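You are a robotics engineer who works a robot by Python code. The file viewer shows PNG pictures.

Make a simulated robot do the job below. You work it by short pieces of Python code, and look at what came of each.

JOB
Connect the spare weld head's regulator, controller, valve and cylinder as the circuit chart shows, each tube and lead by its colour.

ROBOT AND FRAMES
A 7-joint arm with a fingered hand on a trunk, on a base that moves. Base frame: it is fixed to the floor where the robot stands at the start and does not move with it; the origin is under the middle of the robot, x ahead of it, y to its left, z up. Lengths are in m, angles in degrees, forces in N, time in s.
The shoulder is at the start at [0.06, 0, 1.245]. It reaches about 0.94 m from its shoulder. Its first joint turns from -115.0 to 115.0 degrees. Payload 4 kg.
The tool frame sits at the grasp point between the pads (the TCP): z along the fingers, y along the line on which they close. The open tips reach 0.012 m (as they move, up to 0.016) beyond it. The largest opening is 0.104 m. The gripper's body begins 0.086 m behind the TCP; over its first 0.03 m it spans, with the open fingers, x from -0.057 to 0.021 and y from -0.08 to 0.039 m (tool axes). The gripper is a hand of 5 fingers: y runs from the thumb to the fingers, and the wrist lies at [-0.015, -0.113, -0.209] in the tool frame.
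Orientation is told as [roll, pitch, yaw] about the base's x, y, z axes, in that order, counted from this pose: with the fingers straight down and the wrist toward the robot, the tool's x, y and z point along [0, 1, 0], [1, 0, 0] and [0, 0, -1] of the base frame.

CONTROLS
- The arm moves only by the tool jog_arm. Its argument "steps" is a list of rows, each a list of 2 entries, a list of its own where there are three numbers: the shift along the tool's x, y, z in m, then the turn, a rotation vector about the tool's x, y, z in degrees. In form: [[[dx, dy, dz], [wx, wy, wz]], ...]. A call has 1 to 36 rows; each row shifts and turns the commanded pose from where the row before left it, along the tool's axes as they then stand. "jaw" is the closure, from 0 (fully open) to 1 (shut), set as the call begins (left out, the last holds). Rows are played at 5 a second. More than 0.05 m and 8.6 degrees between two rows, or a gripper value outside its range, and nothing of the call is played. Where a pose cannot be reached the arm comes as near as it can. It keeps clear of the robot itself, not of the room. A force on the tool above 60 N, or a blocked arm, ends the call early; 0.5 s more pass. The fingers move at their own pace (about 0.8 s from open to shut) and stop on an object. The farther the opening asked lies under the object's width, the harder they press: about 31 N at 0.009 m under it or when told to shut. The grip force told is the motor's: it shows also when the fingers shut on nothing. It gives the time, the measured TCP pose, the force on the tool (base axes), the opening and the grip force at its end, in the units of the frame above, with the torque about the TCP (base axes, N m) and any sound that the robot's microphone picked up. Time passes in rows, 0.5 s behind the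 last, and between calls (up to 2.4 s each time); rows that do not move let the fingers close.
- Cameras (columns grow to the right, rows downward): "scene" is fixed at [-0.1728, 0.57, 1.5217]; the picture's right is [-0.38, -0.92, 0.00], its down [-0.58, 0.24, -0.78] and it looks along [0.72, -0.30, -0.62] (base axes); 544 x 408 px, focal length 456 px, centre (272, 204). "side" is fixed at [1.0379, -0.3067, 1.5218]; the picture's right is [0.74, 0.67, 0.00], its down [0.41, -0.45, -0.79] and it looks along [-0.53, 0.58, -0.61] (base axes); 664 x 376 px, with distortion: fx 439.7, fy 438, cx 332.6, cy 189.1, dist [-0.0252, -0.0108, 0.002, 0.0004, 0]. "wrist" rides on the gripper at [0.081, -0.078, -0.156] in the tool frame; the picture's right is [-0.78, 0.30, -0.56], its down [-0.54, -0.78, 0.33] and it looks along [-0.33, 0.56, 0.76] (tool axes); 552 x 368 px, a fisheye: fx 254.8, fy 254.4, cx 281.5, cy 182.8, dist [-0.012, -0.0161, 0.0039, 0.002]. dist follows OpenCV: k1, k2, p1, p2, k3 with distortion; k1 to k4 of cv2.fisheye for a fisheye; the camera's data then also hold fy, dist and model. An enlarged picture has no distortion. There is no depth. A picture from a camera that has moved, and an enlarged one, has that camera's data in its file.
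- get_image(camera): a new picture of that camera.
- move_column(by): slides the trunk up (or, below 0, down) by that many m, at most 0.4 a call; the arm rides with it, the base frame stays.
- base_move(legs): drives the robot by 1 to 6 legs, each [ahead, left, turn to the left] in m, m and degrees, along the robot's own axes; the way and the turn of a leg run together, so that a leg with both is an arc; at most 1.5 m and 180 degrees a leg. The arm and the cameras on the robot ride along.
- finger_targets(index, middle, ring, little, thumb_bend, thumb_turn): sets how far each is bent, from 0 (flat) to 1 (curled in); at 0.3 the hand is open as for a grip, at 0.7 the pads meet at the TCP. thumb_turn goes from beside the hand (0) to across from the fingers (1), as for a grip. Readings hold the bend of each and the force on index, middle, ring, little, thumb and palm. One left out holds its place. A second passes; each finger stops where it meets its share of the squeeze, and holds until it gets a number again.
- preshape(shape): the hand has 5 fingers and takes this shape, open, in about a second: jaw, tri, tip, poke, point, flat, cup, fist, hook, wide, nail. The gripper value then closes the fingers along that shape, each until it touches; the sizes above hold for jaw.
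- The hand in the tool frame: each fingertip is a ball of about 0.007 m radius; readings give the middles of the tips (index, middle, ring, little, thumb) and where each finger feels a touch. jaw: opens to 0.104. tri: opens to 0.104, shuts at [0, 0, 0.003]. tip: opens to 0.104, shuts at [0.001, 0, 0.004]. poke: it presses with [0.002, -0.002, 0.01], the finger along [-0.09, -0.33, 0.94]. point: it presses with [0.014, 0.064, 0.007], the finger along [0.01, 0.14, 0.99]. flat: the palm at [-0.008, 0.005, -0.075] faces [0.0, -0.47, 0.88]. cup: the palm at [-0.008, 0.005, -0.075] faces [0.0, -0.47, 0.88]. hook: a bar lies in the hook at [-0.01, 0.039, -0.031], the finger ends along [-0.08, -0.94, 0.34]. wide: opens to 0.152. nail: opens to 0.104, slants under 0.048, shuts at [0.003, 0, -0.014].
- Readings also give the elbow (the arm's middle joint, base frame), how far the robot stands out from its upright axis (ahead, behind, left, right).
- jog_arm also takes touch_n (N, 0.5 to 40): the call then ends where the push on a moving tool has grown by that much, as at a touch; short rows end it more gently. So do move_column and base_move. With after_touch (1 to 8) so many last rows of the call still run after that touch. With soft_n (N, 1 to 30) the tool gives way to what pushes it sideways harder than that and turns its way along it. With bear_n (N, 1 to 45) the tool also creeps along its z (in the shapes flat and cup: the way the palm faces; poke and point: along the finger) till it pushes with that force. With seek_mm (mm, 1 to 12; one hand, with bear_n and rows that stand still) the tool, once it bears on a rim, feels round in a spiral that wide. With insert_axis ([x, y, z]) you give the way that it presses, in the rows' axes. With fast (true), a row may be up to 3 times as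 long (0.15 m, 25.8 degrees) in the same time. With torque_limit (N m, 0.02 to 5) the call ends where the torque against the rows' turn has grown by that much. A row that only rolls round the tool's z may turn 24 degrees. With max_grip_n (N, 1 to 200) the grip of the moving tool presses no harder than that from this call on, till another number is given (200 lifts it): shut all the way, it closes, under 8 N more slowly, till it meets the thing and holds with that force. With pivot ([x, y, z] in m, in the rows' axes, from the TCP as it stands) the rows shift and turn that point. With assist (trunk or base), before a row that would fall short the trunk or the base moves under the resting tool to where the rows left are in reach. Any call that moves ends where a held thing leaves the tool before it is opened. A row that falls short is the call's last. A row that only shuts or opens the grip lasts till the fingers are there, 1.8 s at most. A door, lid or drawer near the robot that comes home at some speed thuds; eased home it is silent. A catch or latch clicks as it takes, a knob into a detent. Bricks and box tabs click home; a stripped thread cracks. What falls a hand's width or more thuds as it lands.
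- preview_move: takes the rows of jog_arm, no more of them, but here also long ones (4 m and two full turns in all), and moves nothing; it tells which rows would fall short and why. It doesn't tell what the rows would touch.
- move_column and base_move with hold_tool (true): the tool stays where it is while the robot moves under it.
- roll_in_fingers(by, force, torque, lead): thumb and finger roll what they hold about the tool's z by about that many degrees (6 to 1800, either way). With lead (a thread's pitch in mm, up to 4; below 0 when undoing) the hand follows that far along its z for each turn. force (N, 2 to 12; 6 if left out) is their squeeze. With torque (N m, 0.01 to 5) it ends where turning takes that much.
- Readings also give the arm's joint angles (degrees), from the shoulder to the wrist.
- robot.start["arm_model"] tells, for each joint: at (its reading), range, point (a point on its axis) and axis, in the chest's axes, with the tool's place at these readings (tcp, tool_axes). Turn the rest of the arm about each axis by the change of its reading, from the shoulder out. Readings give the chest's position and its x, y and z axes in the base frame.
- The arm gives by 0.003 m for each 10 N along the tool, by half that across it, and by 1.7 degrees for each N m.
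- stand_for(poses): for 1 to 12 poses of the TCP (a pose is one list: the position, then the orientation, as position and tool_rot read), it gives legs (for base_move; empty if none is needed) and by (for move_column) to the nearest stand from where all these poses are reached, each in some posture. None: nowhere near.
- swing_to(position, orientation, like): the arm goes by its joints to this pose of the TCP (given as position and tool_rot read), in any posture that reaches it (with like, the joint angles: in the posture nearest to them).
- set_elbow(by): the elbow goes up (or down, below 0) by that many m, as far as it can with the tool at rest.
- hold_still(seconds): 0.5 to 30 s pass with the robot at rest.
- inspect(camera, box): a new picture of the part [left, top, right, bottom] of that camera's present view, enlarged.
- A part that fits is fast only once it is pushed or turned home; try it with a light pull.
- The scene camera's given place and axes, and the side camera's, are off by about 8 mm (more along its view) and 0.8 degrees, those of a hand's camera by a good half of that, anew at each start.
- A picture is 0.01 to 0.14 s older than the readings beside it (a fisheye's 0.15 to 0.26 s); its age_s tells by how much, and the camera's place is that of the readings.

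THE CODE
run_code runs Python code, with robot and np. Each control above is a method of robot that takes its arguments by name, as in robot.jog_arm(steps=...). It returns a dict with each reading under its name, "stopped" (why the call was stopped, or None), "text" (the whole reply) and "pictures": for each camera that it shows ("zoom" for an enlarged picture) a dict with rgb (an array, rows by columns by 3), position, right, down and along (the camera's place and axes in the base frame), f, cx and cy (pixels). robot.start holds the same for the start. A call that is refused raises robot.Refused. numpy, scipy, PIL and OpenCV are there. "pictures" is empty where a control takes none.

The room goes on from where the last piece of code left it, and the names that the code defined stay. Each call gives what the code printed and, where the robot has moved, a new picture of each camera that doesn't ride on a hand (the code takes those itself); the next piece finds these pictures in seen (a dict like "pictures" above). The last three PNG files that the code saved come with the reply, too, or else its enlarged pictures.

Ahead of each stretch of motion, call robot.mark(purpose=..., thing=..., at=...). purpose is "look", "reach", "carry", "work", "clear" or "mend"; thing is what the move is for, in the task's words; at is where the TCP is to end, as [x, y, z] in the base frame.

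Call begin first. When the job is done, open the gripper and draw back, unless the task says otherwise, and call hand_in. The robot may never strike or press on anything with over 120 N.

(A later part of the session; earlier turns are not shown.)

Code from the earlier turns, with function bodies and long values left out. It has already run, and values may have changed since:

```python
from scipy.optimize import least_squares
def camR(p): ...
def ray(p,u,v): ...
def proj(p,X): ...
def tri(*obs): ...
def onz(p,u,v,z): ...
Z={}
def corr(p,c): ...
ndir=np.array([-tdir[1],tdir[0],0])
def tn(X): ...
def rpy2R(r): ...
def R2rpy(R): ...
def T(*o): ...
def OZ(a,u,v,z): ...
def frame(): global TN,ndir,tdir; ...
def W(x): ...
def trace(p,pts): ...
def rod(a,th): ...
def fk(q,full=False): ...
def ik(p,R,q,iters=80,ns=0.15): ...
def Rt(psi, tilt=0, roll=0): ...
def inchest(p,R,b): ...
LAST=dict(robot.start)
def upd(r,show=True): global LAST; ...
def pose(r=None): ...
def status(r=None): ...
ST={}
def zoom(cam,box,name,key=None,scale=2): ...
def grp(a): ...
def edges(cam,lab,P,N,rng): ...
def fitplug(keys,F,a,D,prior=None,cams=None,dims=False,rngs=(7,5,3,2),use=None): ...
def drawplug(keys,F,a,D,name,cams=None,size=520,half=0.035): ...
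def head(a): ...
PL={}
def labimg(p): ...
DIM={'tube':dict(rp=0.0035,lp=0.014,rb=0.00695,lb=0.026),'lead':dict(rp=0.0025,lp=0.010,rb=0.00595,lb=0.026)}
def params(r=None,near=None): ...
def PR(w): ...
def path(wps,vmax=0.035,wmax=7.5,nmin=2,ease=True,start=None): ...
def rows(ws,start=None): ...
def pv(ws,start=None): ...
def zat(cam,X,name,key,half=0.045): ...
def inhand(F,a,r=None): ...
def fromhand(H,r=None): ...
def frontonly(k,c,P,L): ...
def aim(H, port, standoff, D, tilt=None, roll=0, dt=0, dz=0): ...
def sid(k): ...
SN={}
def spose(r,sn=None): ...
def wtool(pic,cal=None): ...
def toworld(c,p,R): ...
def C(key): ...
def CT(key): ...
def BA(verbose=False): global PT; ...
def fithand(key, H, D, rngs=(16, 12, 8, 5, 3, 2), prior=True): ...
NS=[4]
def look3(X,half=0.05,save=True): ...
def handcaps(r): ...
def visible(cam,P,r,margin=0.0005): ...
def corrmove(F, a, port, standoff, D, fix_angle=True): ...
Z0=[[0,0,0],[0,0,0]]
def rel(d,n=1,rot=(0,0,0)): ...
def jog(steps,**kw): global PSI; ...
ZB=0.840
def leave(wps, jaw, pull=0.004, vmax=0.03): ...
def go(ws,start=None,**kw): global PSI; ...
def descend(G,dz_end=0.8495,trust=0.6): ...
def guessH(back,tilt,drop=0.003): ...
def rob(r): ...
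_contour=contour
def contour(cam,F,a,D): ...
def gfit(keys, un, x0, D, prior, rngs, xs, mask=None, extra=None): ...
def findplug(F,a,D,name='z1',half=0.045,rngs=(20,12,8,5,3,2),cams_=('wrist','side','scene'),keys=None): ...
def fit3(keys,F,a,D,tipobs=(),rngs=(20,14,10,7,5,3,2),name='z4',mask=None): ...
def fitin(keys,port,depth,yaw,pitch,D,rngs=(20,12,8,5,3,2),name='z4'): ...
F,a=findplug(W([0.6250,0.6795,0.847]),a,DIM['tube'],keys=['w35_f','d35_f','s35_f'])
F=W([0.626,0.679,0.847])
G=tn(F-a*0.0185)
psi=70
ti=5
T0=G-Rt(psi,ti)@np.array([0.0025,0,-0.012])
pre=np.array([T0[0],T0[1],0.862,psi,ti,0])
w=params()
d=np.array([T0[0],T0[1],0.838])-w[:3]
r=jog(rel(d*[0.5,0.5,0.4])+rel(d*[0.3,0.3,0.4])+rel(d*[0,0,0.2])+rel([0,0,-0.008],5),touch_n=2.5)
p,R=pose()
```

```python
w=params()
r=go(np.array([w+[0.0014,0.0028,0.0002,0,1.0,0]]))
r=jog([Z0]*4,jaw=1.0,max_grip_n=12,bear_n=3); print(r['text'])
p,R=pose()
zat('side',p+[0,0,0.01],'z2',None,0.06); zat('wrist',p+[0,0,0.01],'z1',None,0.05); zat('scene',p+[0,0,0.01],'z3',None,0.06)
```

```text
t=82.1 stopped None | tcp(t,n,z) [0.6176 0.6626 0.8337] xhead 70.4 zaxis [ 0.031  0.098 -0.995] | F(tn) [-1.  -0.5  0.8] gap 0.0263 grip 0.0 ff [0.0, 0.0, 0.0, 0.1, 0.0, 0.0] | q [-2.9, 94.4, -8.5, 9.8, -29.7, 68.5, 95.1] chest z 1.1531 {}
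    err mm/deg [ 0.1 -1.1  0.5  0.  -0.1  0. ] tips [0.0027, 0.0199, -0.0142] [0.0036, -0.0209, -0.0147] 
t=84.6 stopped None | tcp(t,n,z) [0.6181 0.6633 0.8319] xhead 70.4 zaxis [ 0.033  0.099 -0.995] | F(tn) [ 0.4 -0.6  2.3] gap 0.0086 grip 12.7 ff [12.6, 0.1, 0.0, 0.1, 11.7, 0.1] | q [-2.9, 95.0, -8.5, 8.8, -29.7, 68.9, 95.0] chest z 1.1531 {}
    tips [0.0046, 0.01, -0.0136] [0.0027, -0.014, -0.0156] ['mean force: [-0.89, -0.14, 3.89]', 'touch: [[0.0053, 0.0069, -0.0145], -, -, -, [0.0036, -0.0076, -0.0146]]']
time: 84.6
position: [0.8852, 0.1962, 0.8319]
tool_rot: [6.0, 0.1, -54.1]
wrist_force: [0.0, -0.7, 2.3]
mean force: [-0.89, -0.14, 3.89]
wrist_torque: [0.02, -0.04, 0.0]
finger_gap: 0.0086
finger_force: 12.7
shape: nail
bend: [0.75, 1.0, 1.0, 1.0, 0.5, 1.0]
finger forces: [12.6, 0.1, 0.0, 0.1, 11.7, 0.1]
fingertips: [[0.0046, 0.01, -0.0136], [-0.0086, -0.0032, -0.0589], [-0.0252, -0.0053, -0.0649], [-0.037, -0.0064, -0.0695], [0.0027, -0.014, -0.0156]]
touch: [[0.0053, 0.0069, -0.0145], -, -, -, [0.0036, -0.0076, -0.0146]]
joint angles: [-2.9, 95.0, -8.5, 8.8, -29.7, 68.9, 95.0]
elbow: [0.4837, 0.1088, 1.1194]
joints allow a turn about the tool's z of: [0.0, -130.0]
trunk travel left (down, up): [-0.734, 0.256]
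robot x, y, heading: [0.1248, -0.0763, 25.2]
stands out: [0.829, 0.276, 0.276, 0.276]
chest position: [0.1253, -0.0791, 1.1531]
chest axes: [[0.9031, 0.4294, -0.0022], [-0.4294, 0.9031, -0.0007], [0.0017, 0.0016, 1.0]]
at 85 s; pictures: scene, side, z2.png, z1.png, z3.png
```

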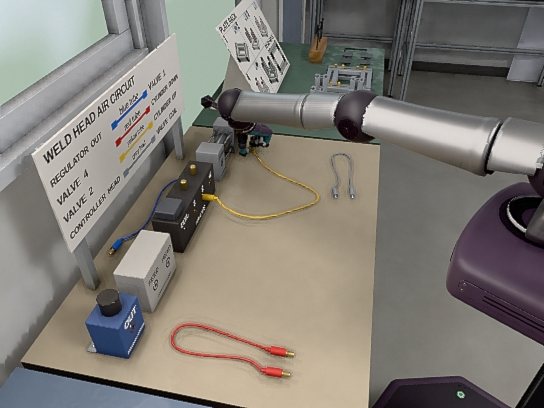

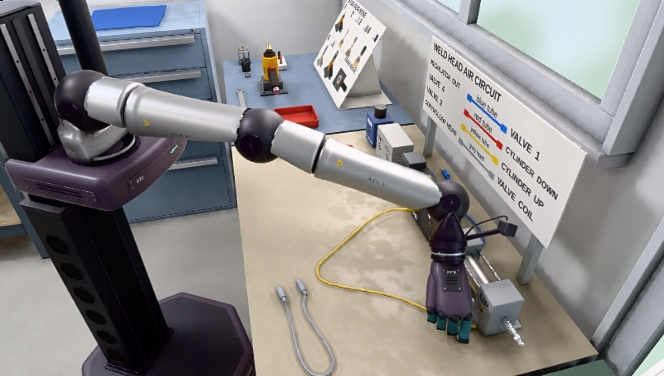

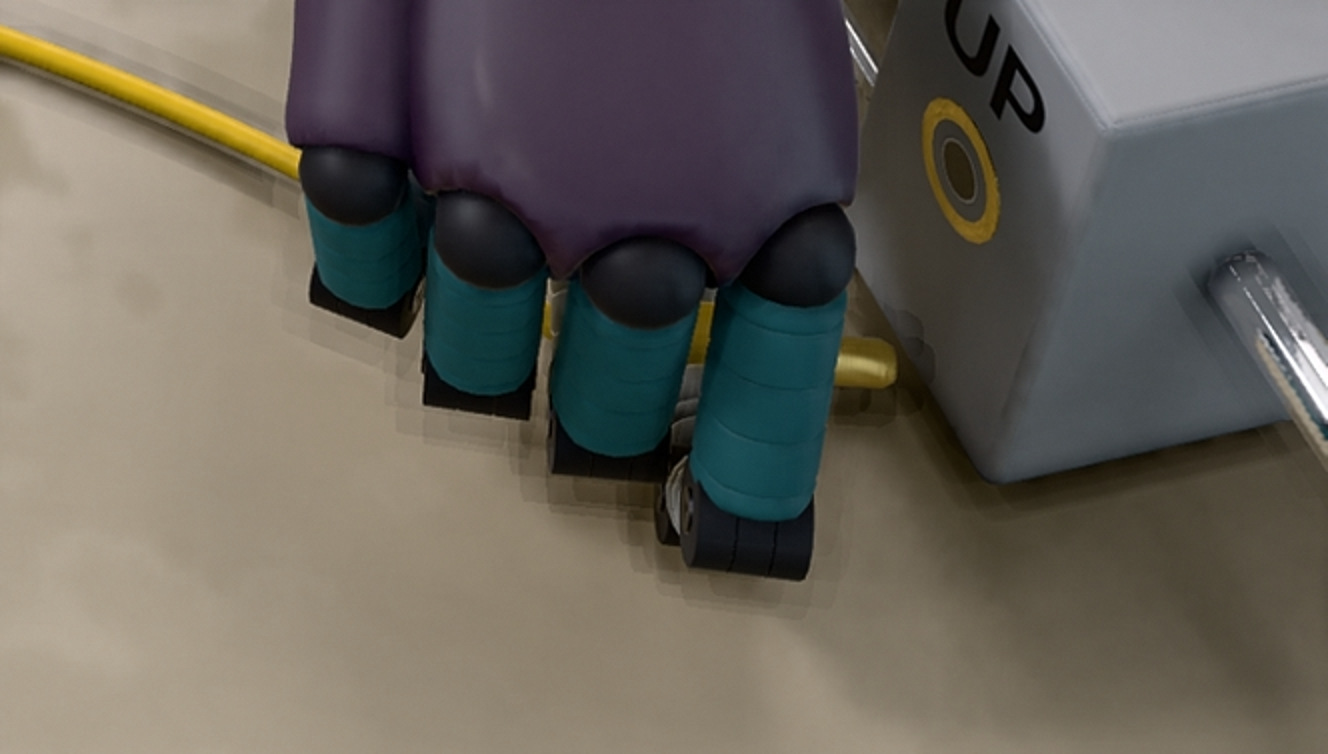

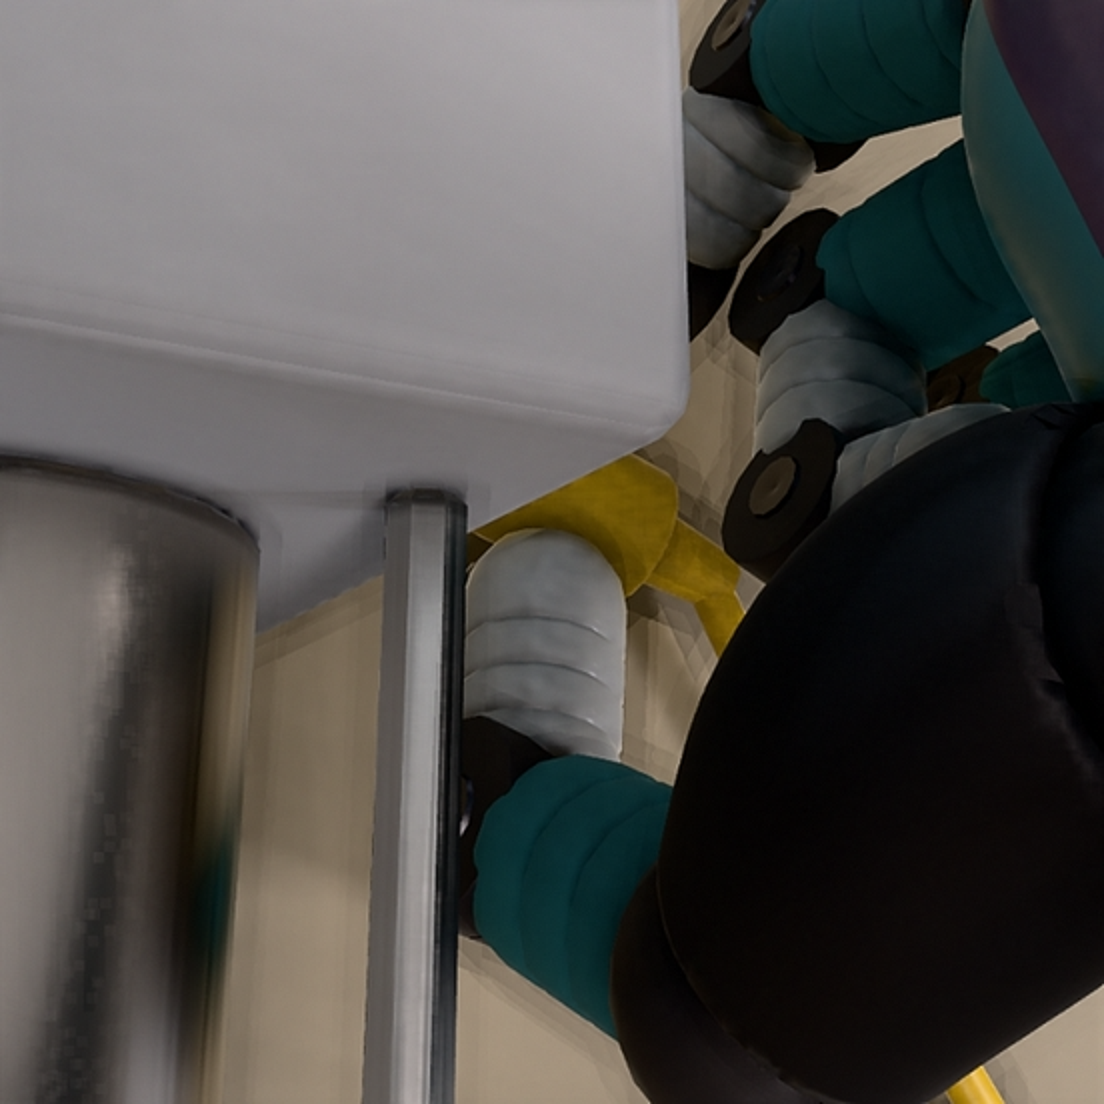

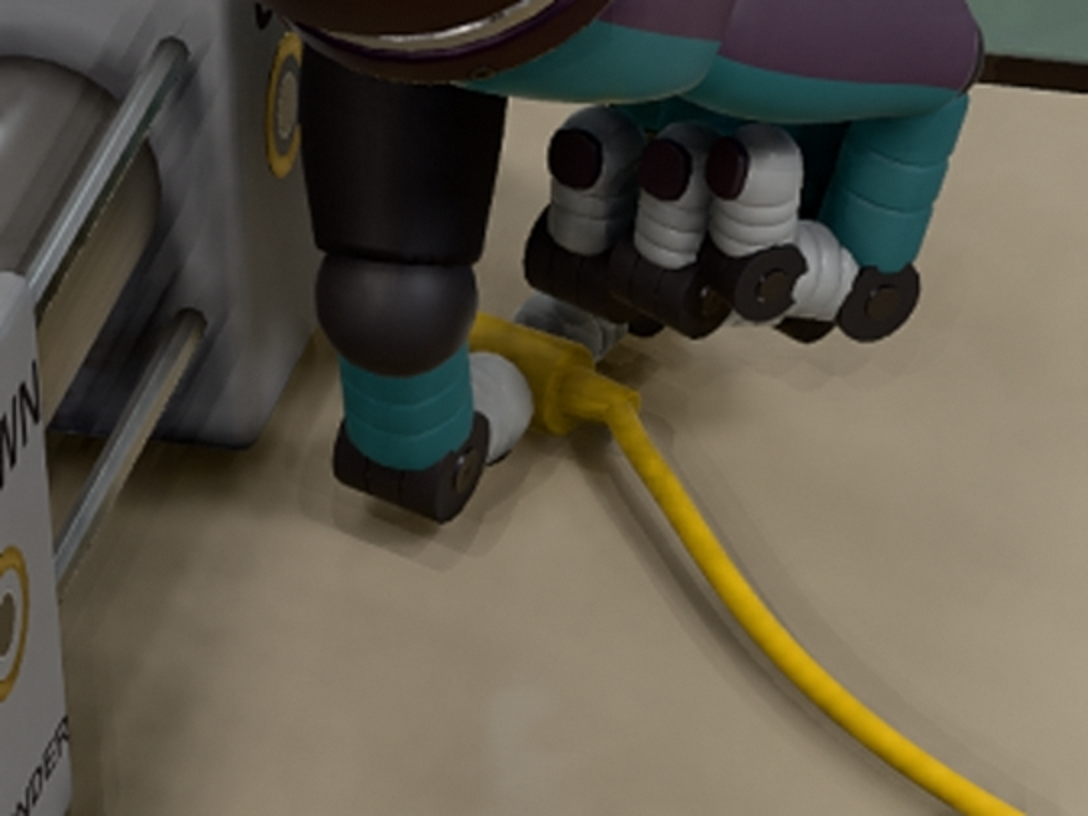

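```python
H=guessH(0.018,6,0.0); print(H)
tg=aim(H,'UP',0.016,DIM['tube']); print(tg)
w=params()
ws=path([w+[0,-0.002,0.012,0,0,0],[0.621,0.652,0.862,82,6,0],tg],vmax=0.012,wmax=5,ease=False)
robot.mark(purpose='carry',thing='yellow tube to cylinder UP',at=W(aim(H,'UP',-0.009,DIM['tube'])[:3]).round(3).tolist())
r=go(ws,start=w-[0,0,0.001,0,0,0])
def handcaps(r):
    ft=np.array(r['fingertips']); i=ft[0]; t=ft[4]
    common=[([-0.012,0.035,-0.028],[-0.011,0.032,-0.08],0.011),([-0.03,0.03,-0.032],[-0.032,0.03,-0.08],0.011),([-0.045,0.025,-0.04],[-0.05,0.025,-0.08],0.011)]
    if r['shape']=='nail':
        d=i+[0.001,0.015,-0.001]; pp=np.array([0.008,i[1]+0.033,-0.034]); ip=t+[0,-0.020,-0.005]; mc=np.array([0.002,t[1]-0.020,-0.053])
        return [(i,d,0.0075),(d,pp,0.0095),(pp,[0.013,0.030,-0.079],0.011),(t,ip,0.009),(ip,mc,0.0115),(mc,[0.003,-0.03,-0.09],0.017)]+common
    return [(i,i+[0.002,0.010,-0.011],0.0075),(i+[0.002,0.010,-0.011],[0.007,0.032+0.2*i[1],-0.030],0.0095),([0.007,0.032+0.2*i[1],-0.030],[0.013,0.030,-0.079],0.011),
            (t,t+[0,-0.010,-0.017],0.009),(t+[0,-0.010,-0.017],[0.002,-0.028+0.25*t[1],-0.052],0.0115),([0.002,-0.028+0.25*t[1],-0.052],[0.003,-0.03,-0.09],0.017)]+common
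K=look3(PT['UP']-ndir*0.028,0.045)
F,a,H=fit3(K,*fromhand(guessH(0.018,6,0)),DIM['tube'],rngs=(30,20,14,10,7,5,3,2)); print(tn(PT['UP']))
```

```text
(array([ 0.0216, -0.0015, -0.0127]), array([0.9945, 0.    , 0.1045]))
[ 0.624   0.6502  0.8702 90.      6.      0.    ]
t=86.4 stopped None | tcp(t,n,z) [0.6235 0.6496 0.8719] xhead 89.6 zaxis [-0.003  0.108 -0.994] | F(tn) [0.4 0.  0. ] gap 0.0087 grip 11.9 ff [10.2, 0.1, 0.1, 0.1, 10.3, 0.1] | q [-2.0, 75.1, -7.6, 43.2, -32.9, 43.1, 84.6] chest z 1.1531 {}
    err mm/deg [-0.5 -0.5  1.7 -0.4  0.2  0.2] tips [0.0046, 0.01, -0.0136] [0.0027, -0.014, -0.0156] [[0.0056, 0.0054, -0.0148], None, None, None, [0.0033, -0.0078, -0.0151]]
F [0.6224 0.6687 0.8854] tip [0.6226 0.6827 0.8858] head/pitch (89.3, 1.4) | pose off [-0.7  0.4 -1.1] | H [ 0.0202 -0.0006 -0.0125] [0.9965 0.0053 0.0836] grip at 0.0167 off [ 0.0001 -0.0008 -0.0007] [47, 0, 34]
[0.6225 0.7003 0.8851]
at 86 s; pictures: scene, side, z2.png, z3.png, z4.png
```

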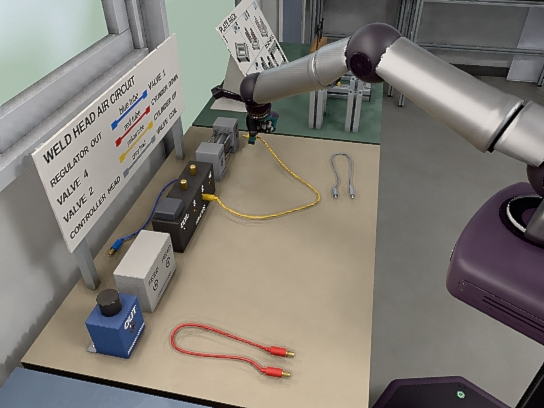

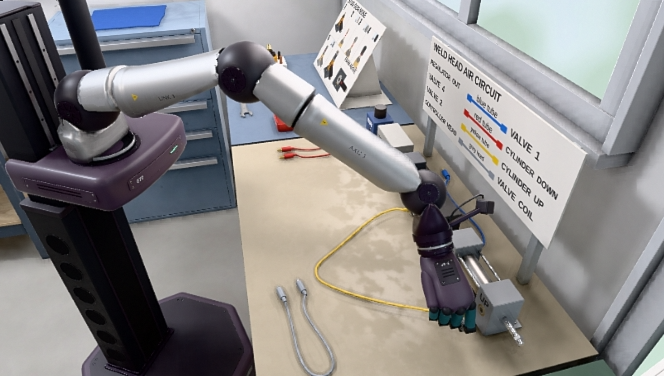

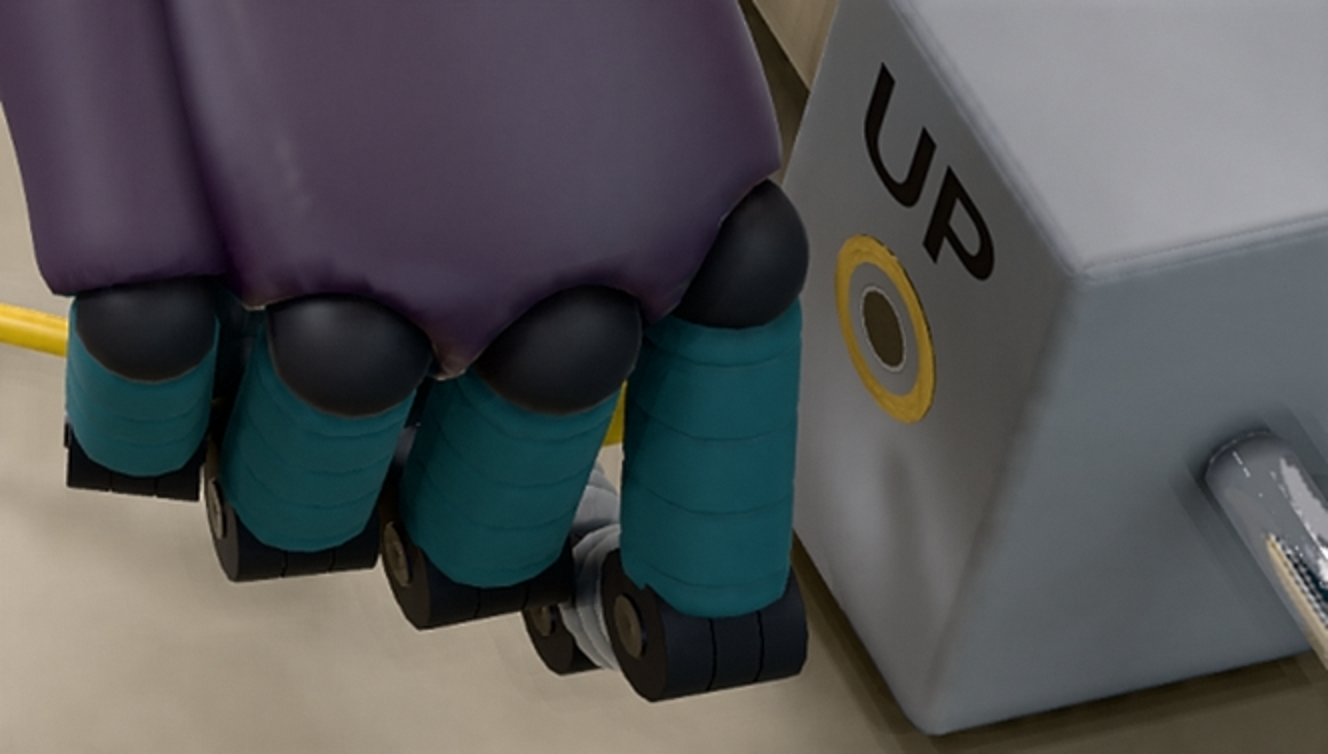

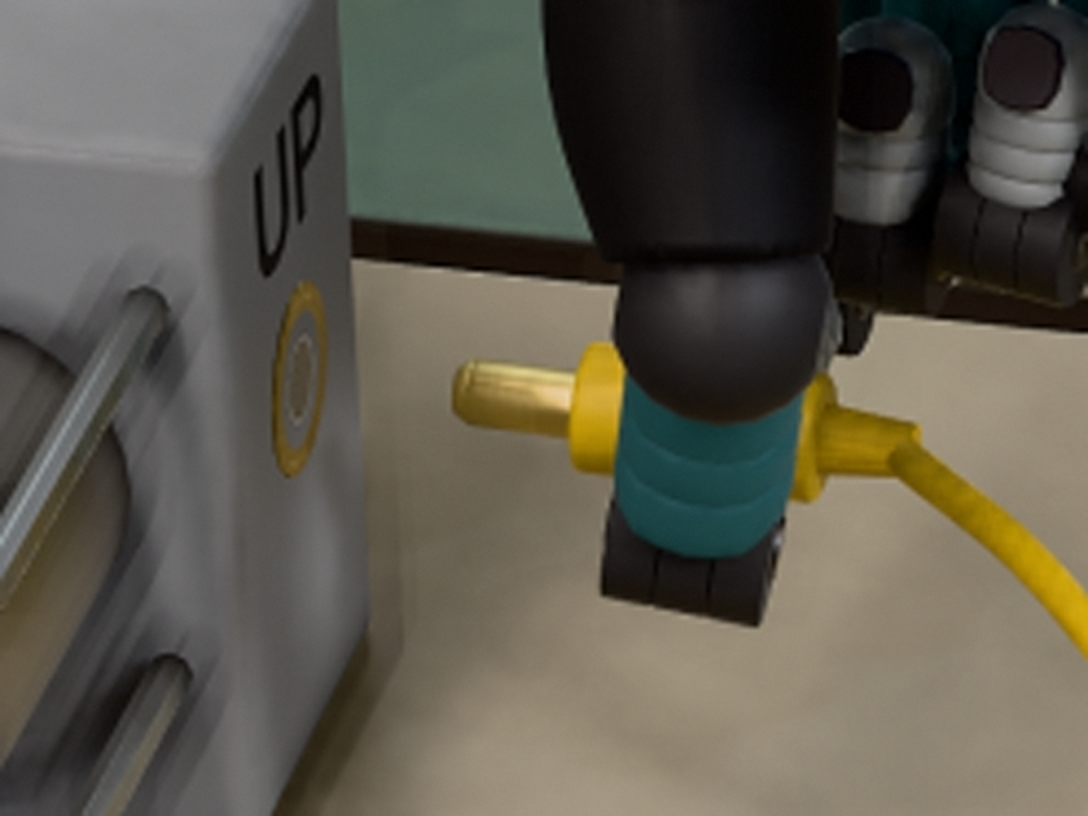

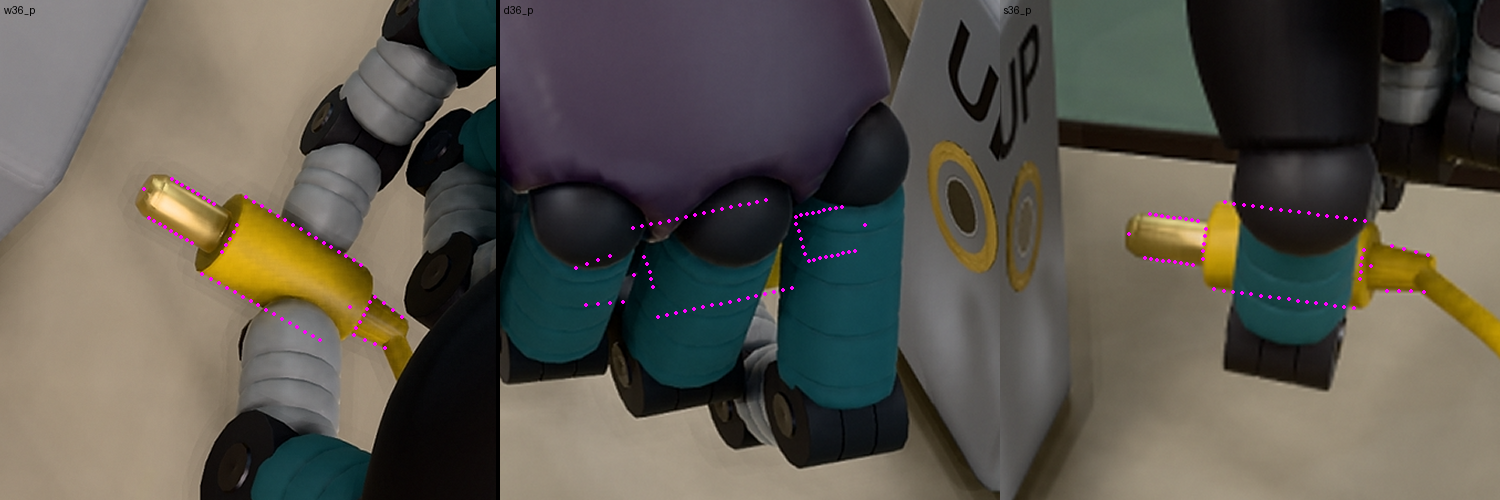

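```python
import inspect as _i
print(params())
print(DIM, PT)
```

```text
[ 0.6235  0.6496  0.8719 89.6252  6.2     0.2   ]
{'tube': {'rp': 0.0035, 'lp': 0.014, 'rb': 0.00695, 'lb': 0.026}, 'lead': {'rp': 0.0025, 'lp': 0.01, 'rb': 0.00595, 'lb': 0.026}} {'COIL': array([0.5762, 0.4535, 0.8851]), 'V1': array([0.6255, 0.4196, 0.8851]), 'V2': array([0.6708, 0.3885, 0.8851]), 'V4': array([0.716 , 0.3573, 0.8851]), 'DOWN': array([0.7944, 0.3034, 0.8851]), 'UP': array([0.9098, 0.2241, 0.8851]), 'HEAD': array([0.4935, 0.5105, 0.8851]), 'FEED': array([0.4442, 0.5444, 0.8851]), 'OUT': array([0.3657, 0.5983, 0.8851]), 'br1': array([0.663 , 0.4298, 0.9467]), 'br2': array([0.7121, 0.3958, 0.9467]), 'bAt': array([0.6047, 0.6151, 0.8468]), 'yAt': array([0.6813, 0.1736, 0.8475]), 'yBt': array([0.6562, 0.144 , 0.8474]), 'gAt': array([0.592 , 0.0799, 0.846 ]), 'gBt': array([0.5764, 0.0423, 0.8453]), 'rAt': array([0.235 , 0.3584, 0.8464]), 'rBt': array([0.2029, 0.3798, 0.8471])}
at 86 s; pictures: none, as the robot has not moved
```

```python
K=look3(PT['UP']-ndir*0.025,0.05)
F,a,H=fit3(K,F,a,DIM['tube'])
print(corrmove(F,a,'UP',0.002,DIM['tube']), params())
print(LAST['text'])
```

```text
F [0.6225 0.6692 0.8854] tip [0.6227 0.6832 0.8858] head/pitch (89.4, 1.5) | pose off [-0.6  0.7 -1. ] | H [ 0.0203 -0.0006 -0.0124] [0.9966 0.0043 0.0825] grip at 0.0168 off [ 0.0001 -0.0009 -0.0008] [47, 0, 34]
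[ 0.6237  0.6644  0.8721 90.2471  4.7308  0.1984] [ 0.6235  0.6496  0.8719 89.6252  6.2     0.2   ]
time: 86.4
position: [0.8819, 0.1818, 0.8719]
tool_rot: [6.2, 0.2, -34.9]
wrist_force: [0.3, -0.2, 0.0]
wrist_torque: [0.01, 0.04, 0.01]
finger_gap: 0.0087
finger_force: 11.9
shape: nail
bend: [0.75, 1.0, 1.0, 1.0, 0.5, 1.0]
finger forces: [10.2, 0.1, 0.1, 0.1, 10.3, 0.1]
fingertips: [[0.0046, 0.01, -0.0136], [-0.0084, -0.0025, -0.0593], [-0.0252, -0.0034, -0.0646], [-0.0369, -0.0052, -0.0702], [0.0027, -0.014, -0.0156]]
touch: [[0.0056, 0.0054, -0.0148], -, -, -, [0.0033, -0.0078, -0.0151]]
joint angles: [-2.0, 75.1, -7.6, 43.2, -32.9, 43.1, 84.6]
elbow: [0.4772, 0.0997, 1.2427]
joints allow a turn about the tool's z of: [20.0, -110.0]
trunk travel left (down, up): [-0.734, 0.256]
robot x, y, heading: [0.1248, -0.0763, 25.2]
stands out: [0.833, 0.276, 0.276, 0.276]
chest position: [0.1256, -0.0791, 1.1531]
chest axes: [[0.9031, 0.4294, -0.0025], [-0.4294, 0.9031, -0.0006], [0.0019, 0.0016, 1.0]]
at 86 s; pictures: z2.png, z3.png, z4.png
```

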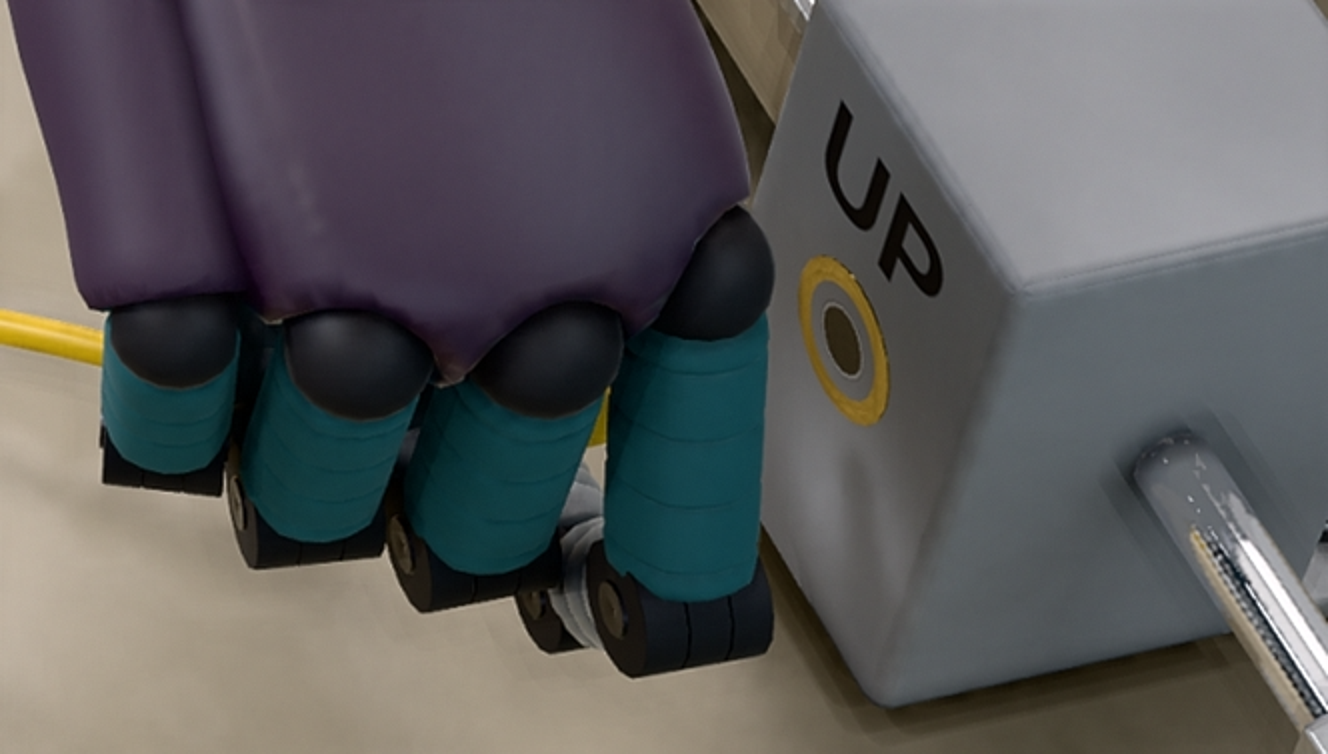

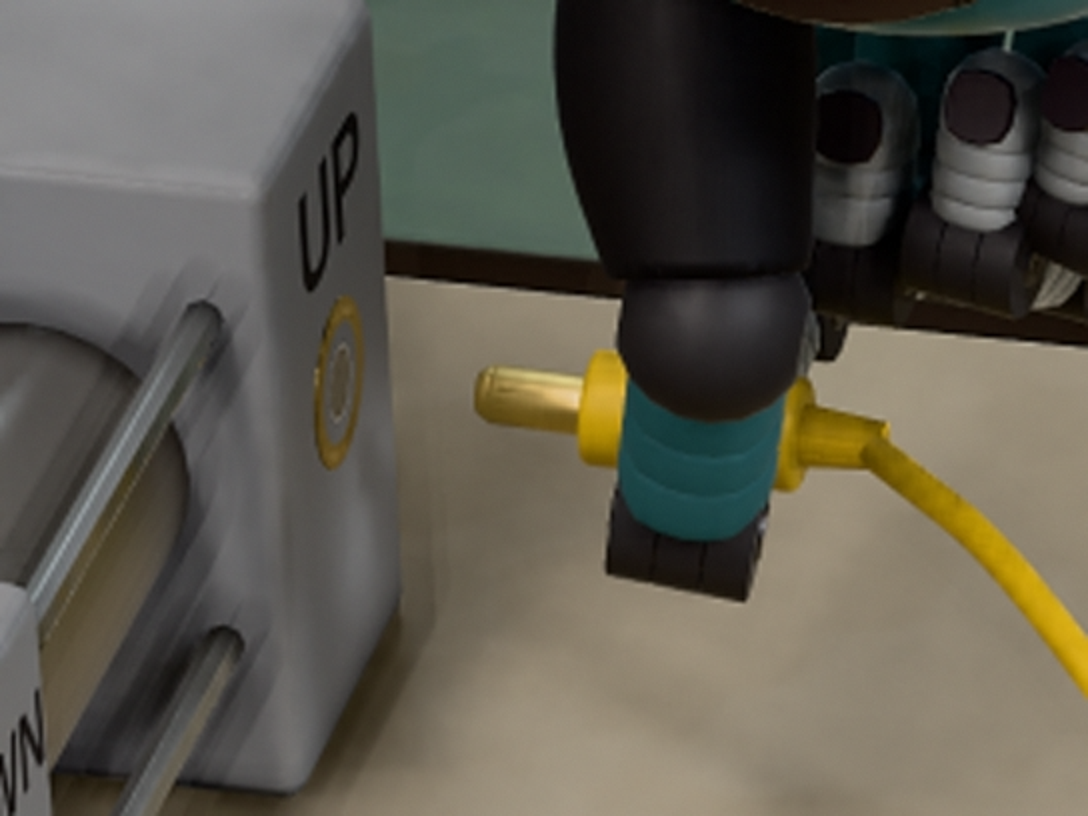

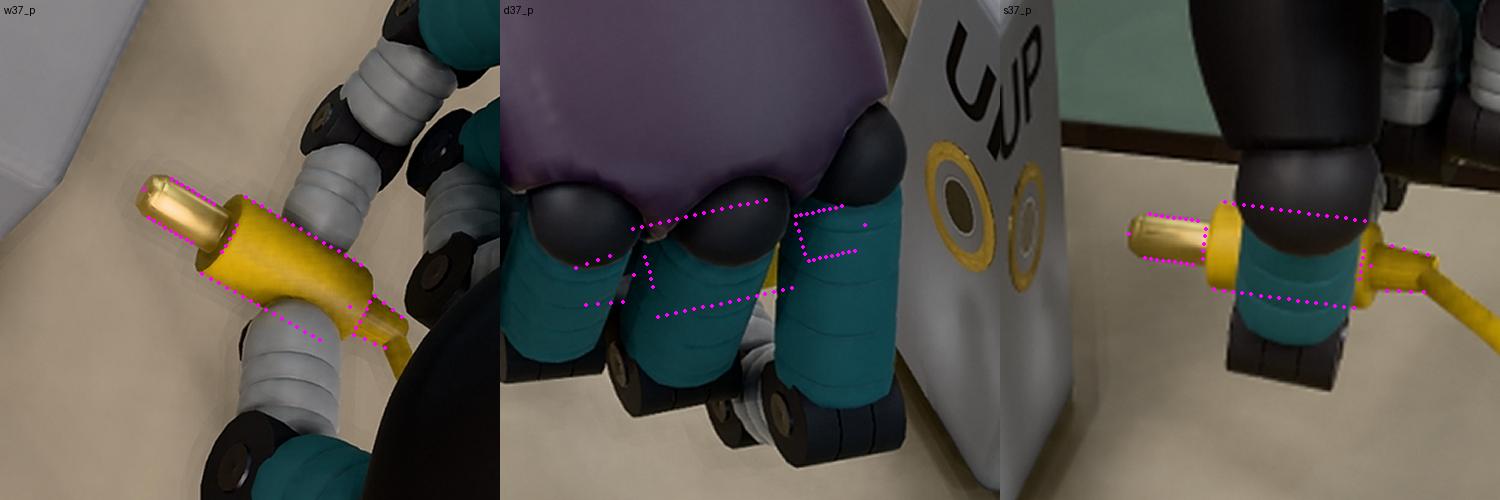

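```python
D=DIM['tube']
w1=corrmove(F,a,'UP',0.004,D); w0=params()
wend=w1+[0,0.004+0.014+0.003,0,0,0,0]
robot.mark(purpose='work',thing='yellow tube plug into CYLINDER UP',at=W(wend[:3]).round(3).tolist())
ws=[w0+(w1-w0)*s for s in (0.3,0.7,1.0)]+[w1+[0,0.003*k,0,0,0,0] for k in range(1,8)]
r=go(np.array(ws),touch_n=7)
print(r['text'])
K=look3(PT['UP']-ndir*0.015,0.05)
```

```text
t=89.0 stopped stopped in row 10: the force on the tool changed by as much as was asked; the commanded pose now lies on the row's line, as far along as the tool got | tcp(t,n,z) [0.6246 0.6753 0.8706] xhead 90.5 zaxis [-0.002  0.078 -0.997] | F(tn) [ 1.3 -2.5 -0.1] gap 0.0084 grip 12.0 ff [10.1, 0.0, 0.1, 0.1, 9.5, 0.0] | q [-2.0, 81.9, -6.0, 28.9, -31.6, 51.1, 79.5] chest z 1.1531 {}
    err mm/deg [ 0.8 -8.  -1.5  0.3 -0.2 -0.1] tips [0.0046, 0.01, -0.0136] [0.0031, -0.0128, -0.0148] [[0.0049, 0.0055, -0.014], None, None, None, [0.0032, -0.0077, -0.0148]]
time: 89.0
position: [0.8973, 0.2024, 0.8706]
tool_rot: [4.5, 0.1, -34.0]
wrist_force: [-0.3, -2.8, -0.1]
wrist_torque: [0.05, 0.01, 0.02]
finger_gap: 0.0084
finger_force: 12.0
shape: nail
bend: [0.75, 1.0, 1.0, 1.0, 0.5, 1.0]
finger forces: [10.1, 0.0, 0.1, 0.1, 9.5, 0.0]
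fingertips: [[0.0046, 0.01, -0.0136], [-0.0084, -0.0025, -0.0593], [-0.0252, -0.0034, -0.0646], [-0.0369, -0.0052, -0.0702], [0.0031, -0.0128, -0.0148]]
touch: [[0.0049, 0.0055, -0.014], -, -, -, [0.0032, -0.0077, -0.0148]]
joint angles: [-2.0, 81.9, -6.0, 28.9, -31.6, 51.1, 79.5]
elbow: [0.482, 0.1066, 1.2032]
joints allow a turn about the tool's z of: [10.0, -100.0]
trunk travel left (down, up): [-0.734, 0.256]
robot x, y, heading: [0.1248, -0.0763, 25.2]
stands out: [0.858, 0.276, 0.276, 0.276]
chest position: [0.1256, -0.0793, 1.1531]
chest axes: [[0.903, 0.4296, -0.0023], [-0.4296, 0.903, -0.0004], [0.0019, 0.0014, 1.0]]
stopped in row 10: the force on the tool changed by as much as was asked; the commanded pose now lies on the row's line, as far along as the tool got
at 89 s; pictures: scene, side, z1.png, z2.png, z3.png
```

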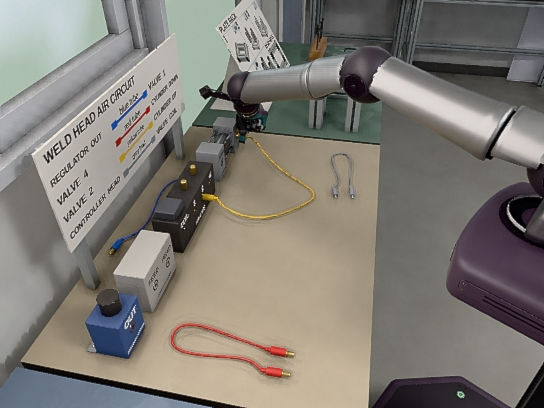

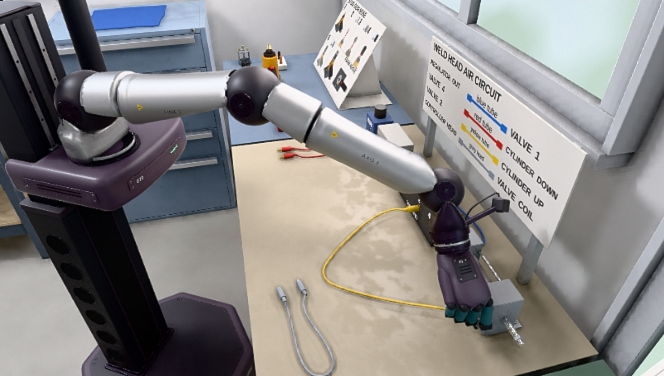

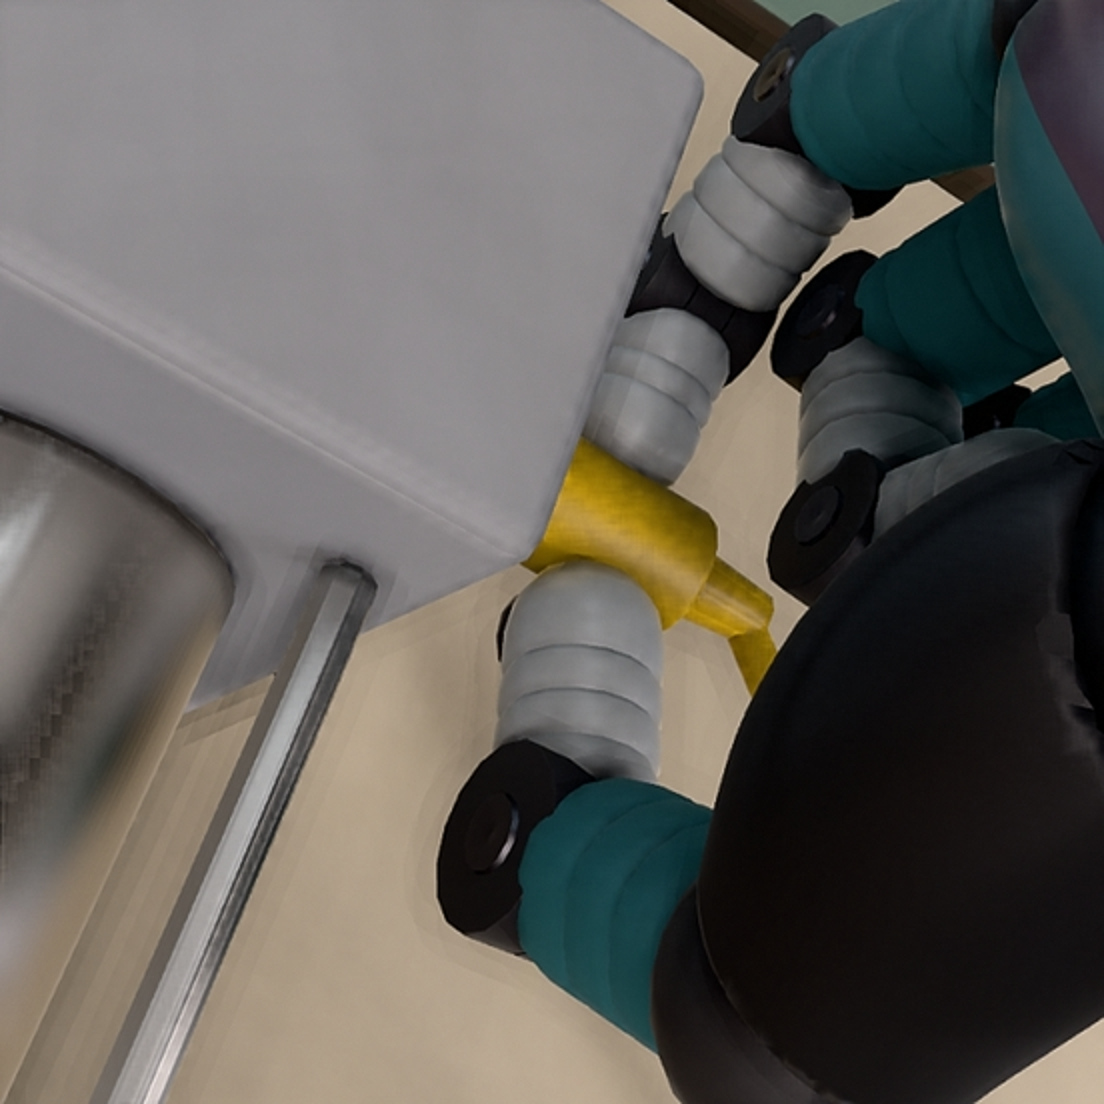

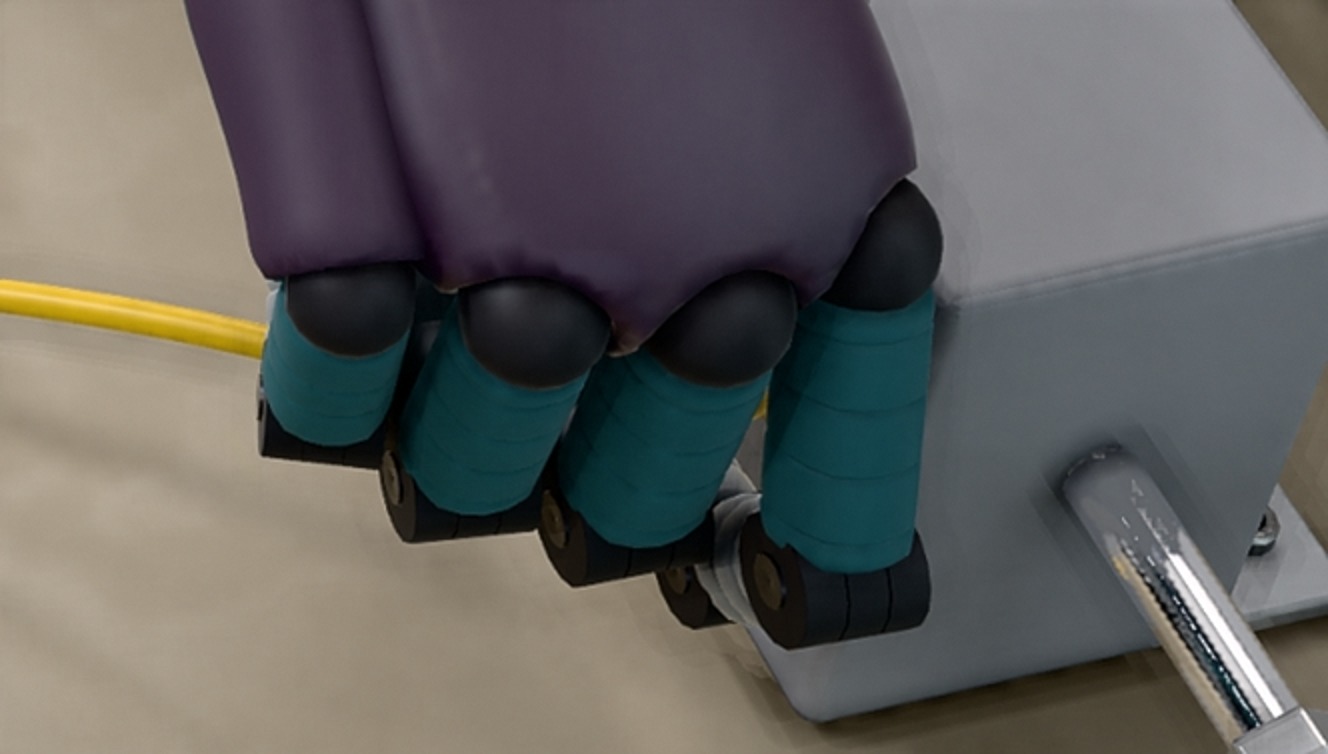

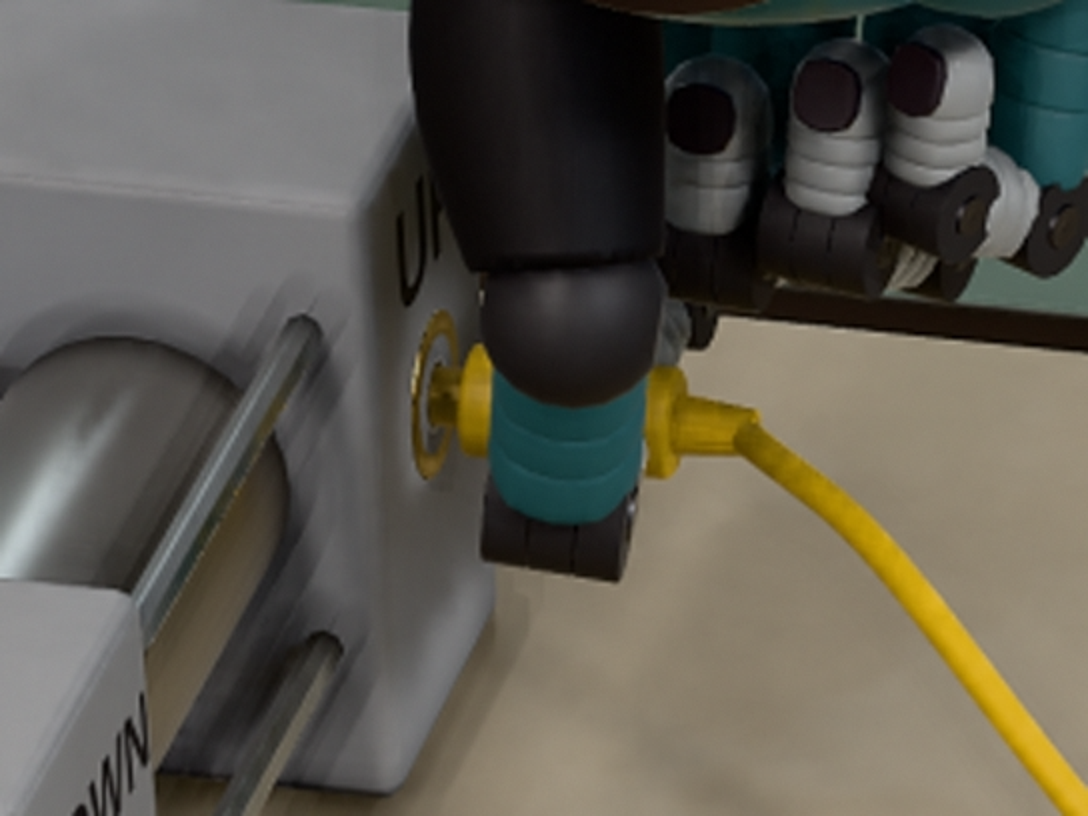

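```python
x,F2,a2=fitin(K,'UP',0.008,0,0,D)
p,R=pose(); H2=(R.T@(F2-p),R.T@a2); print(H2,H)
```

```text
depth 13.6 mm yaw 4.3 pitch 3.4 tail [0.6255 0.664  0.8828] pose off [-0.1 -0.1 -0. ] [1, 0, 12]
(array([ 0.0256, -0.0016, -0.0124]), array([ 0.9976, -0.0666,  0.0184])) (array([ 0.0203, -0.0006, -0.0124]), array([0.9966, 0.0043, 0.0825]))
at 89 s; pictures: z4.png
```

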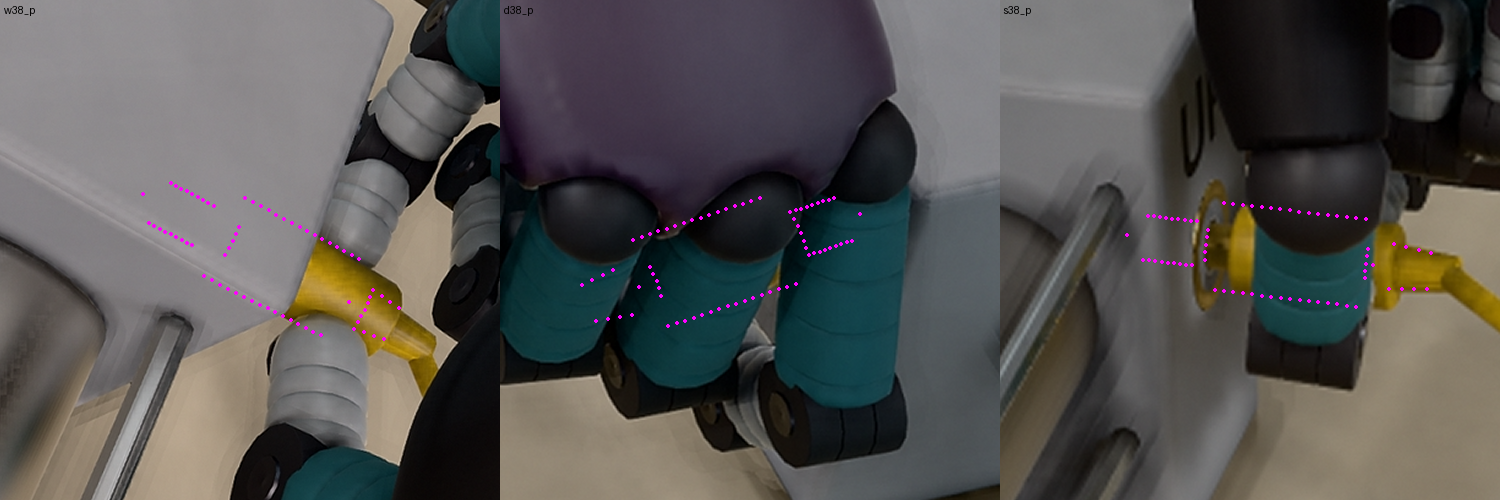

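```python
F2,a2=fromhand(H); print(tn(F2),head(a2))
F2,a2,H2=fit3(K,F2,a2,D,rngs=(7,5,3,2),mask=lambda k,P:P@ndir<PT['UP']@ndir-(0.018 if k[0]=='w' else 0.001))
```

```text
[0.6238 0.6945 0.8845] (90.3, -0.2)
F [0.6231 0.6949 0.8845] tip [0.623  0.7089 0.8848] head/pitch (90.7, 1.2) | pose off [-0.3  0.4 -0.4] | H [ 0.0203 -0.0009 -0.0127] [ 0.9984 -0.0036  0.0573] grip at 0.0165 off [ 0.     -0.     -0.0005] [9, 0, 16]
at 89 s; pictures: z4.png
```

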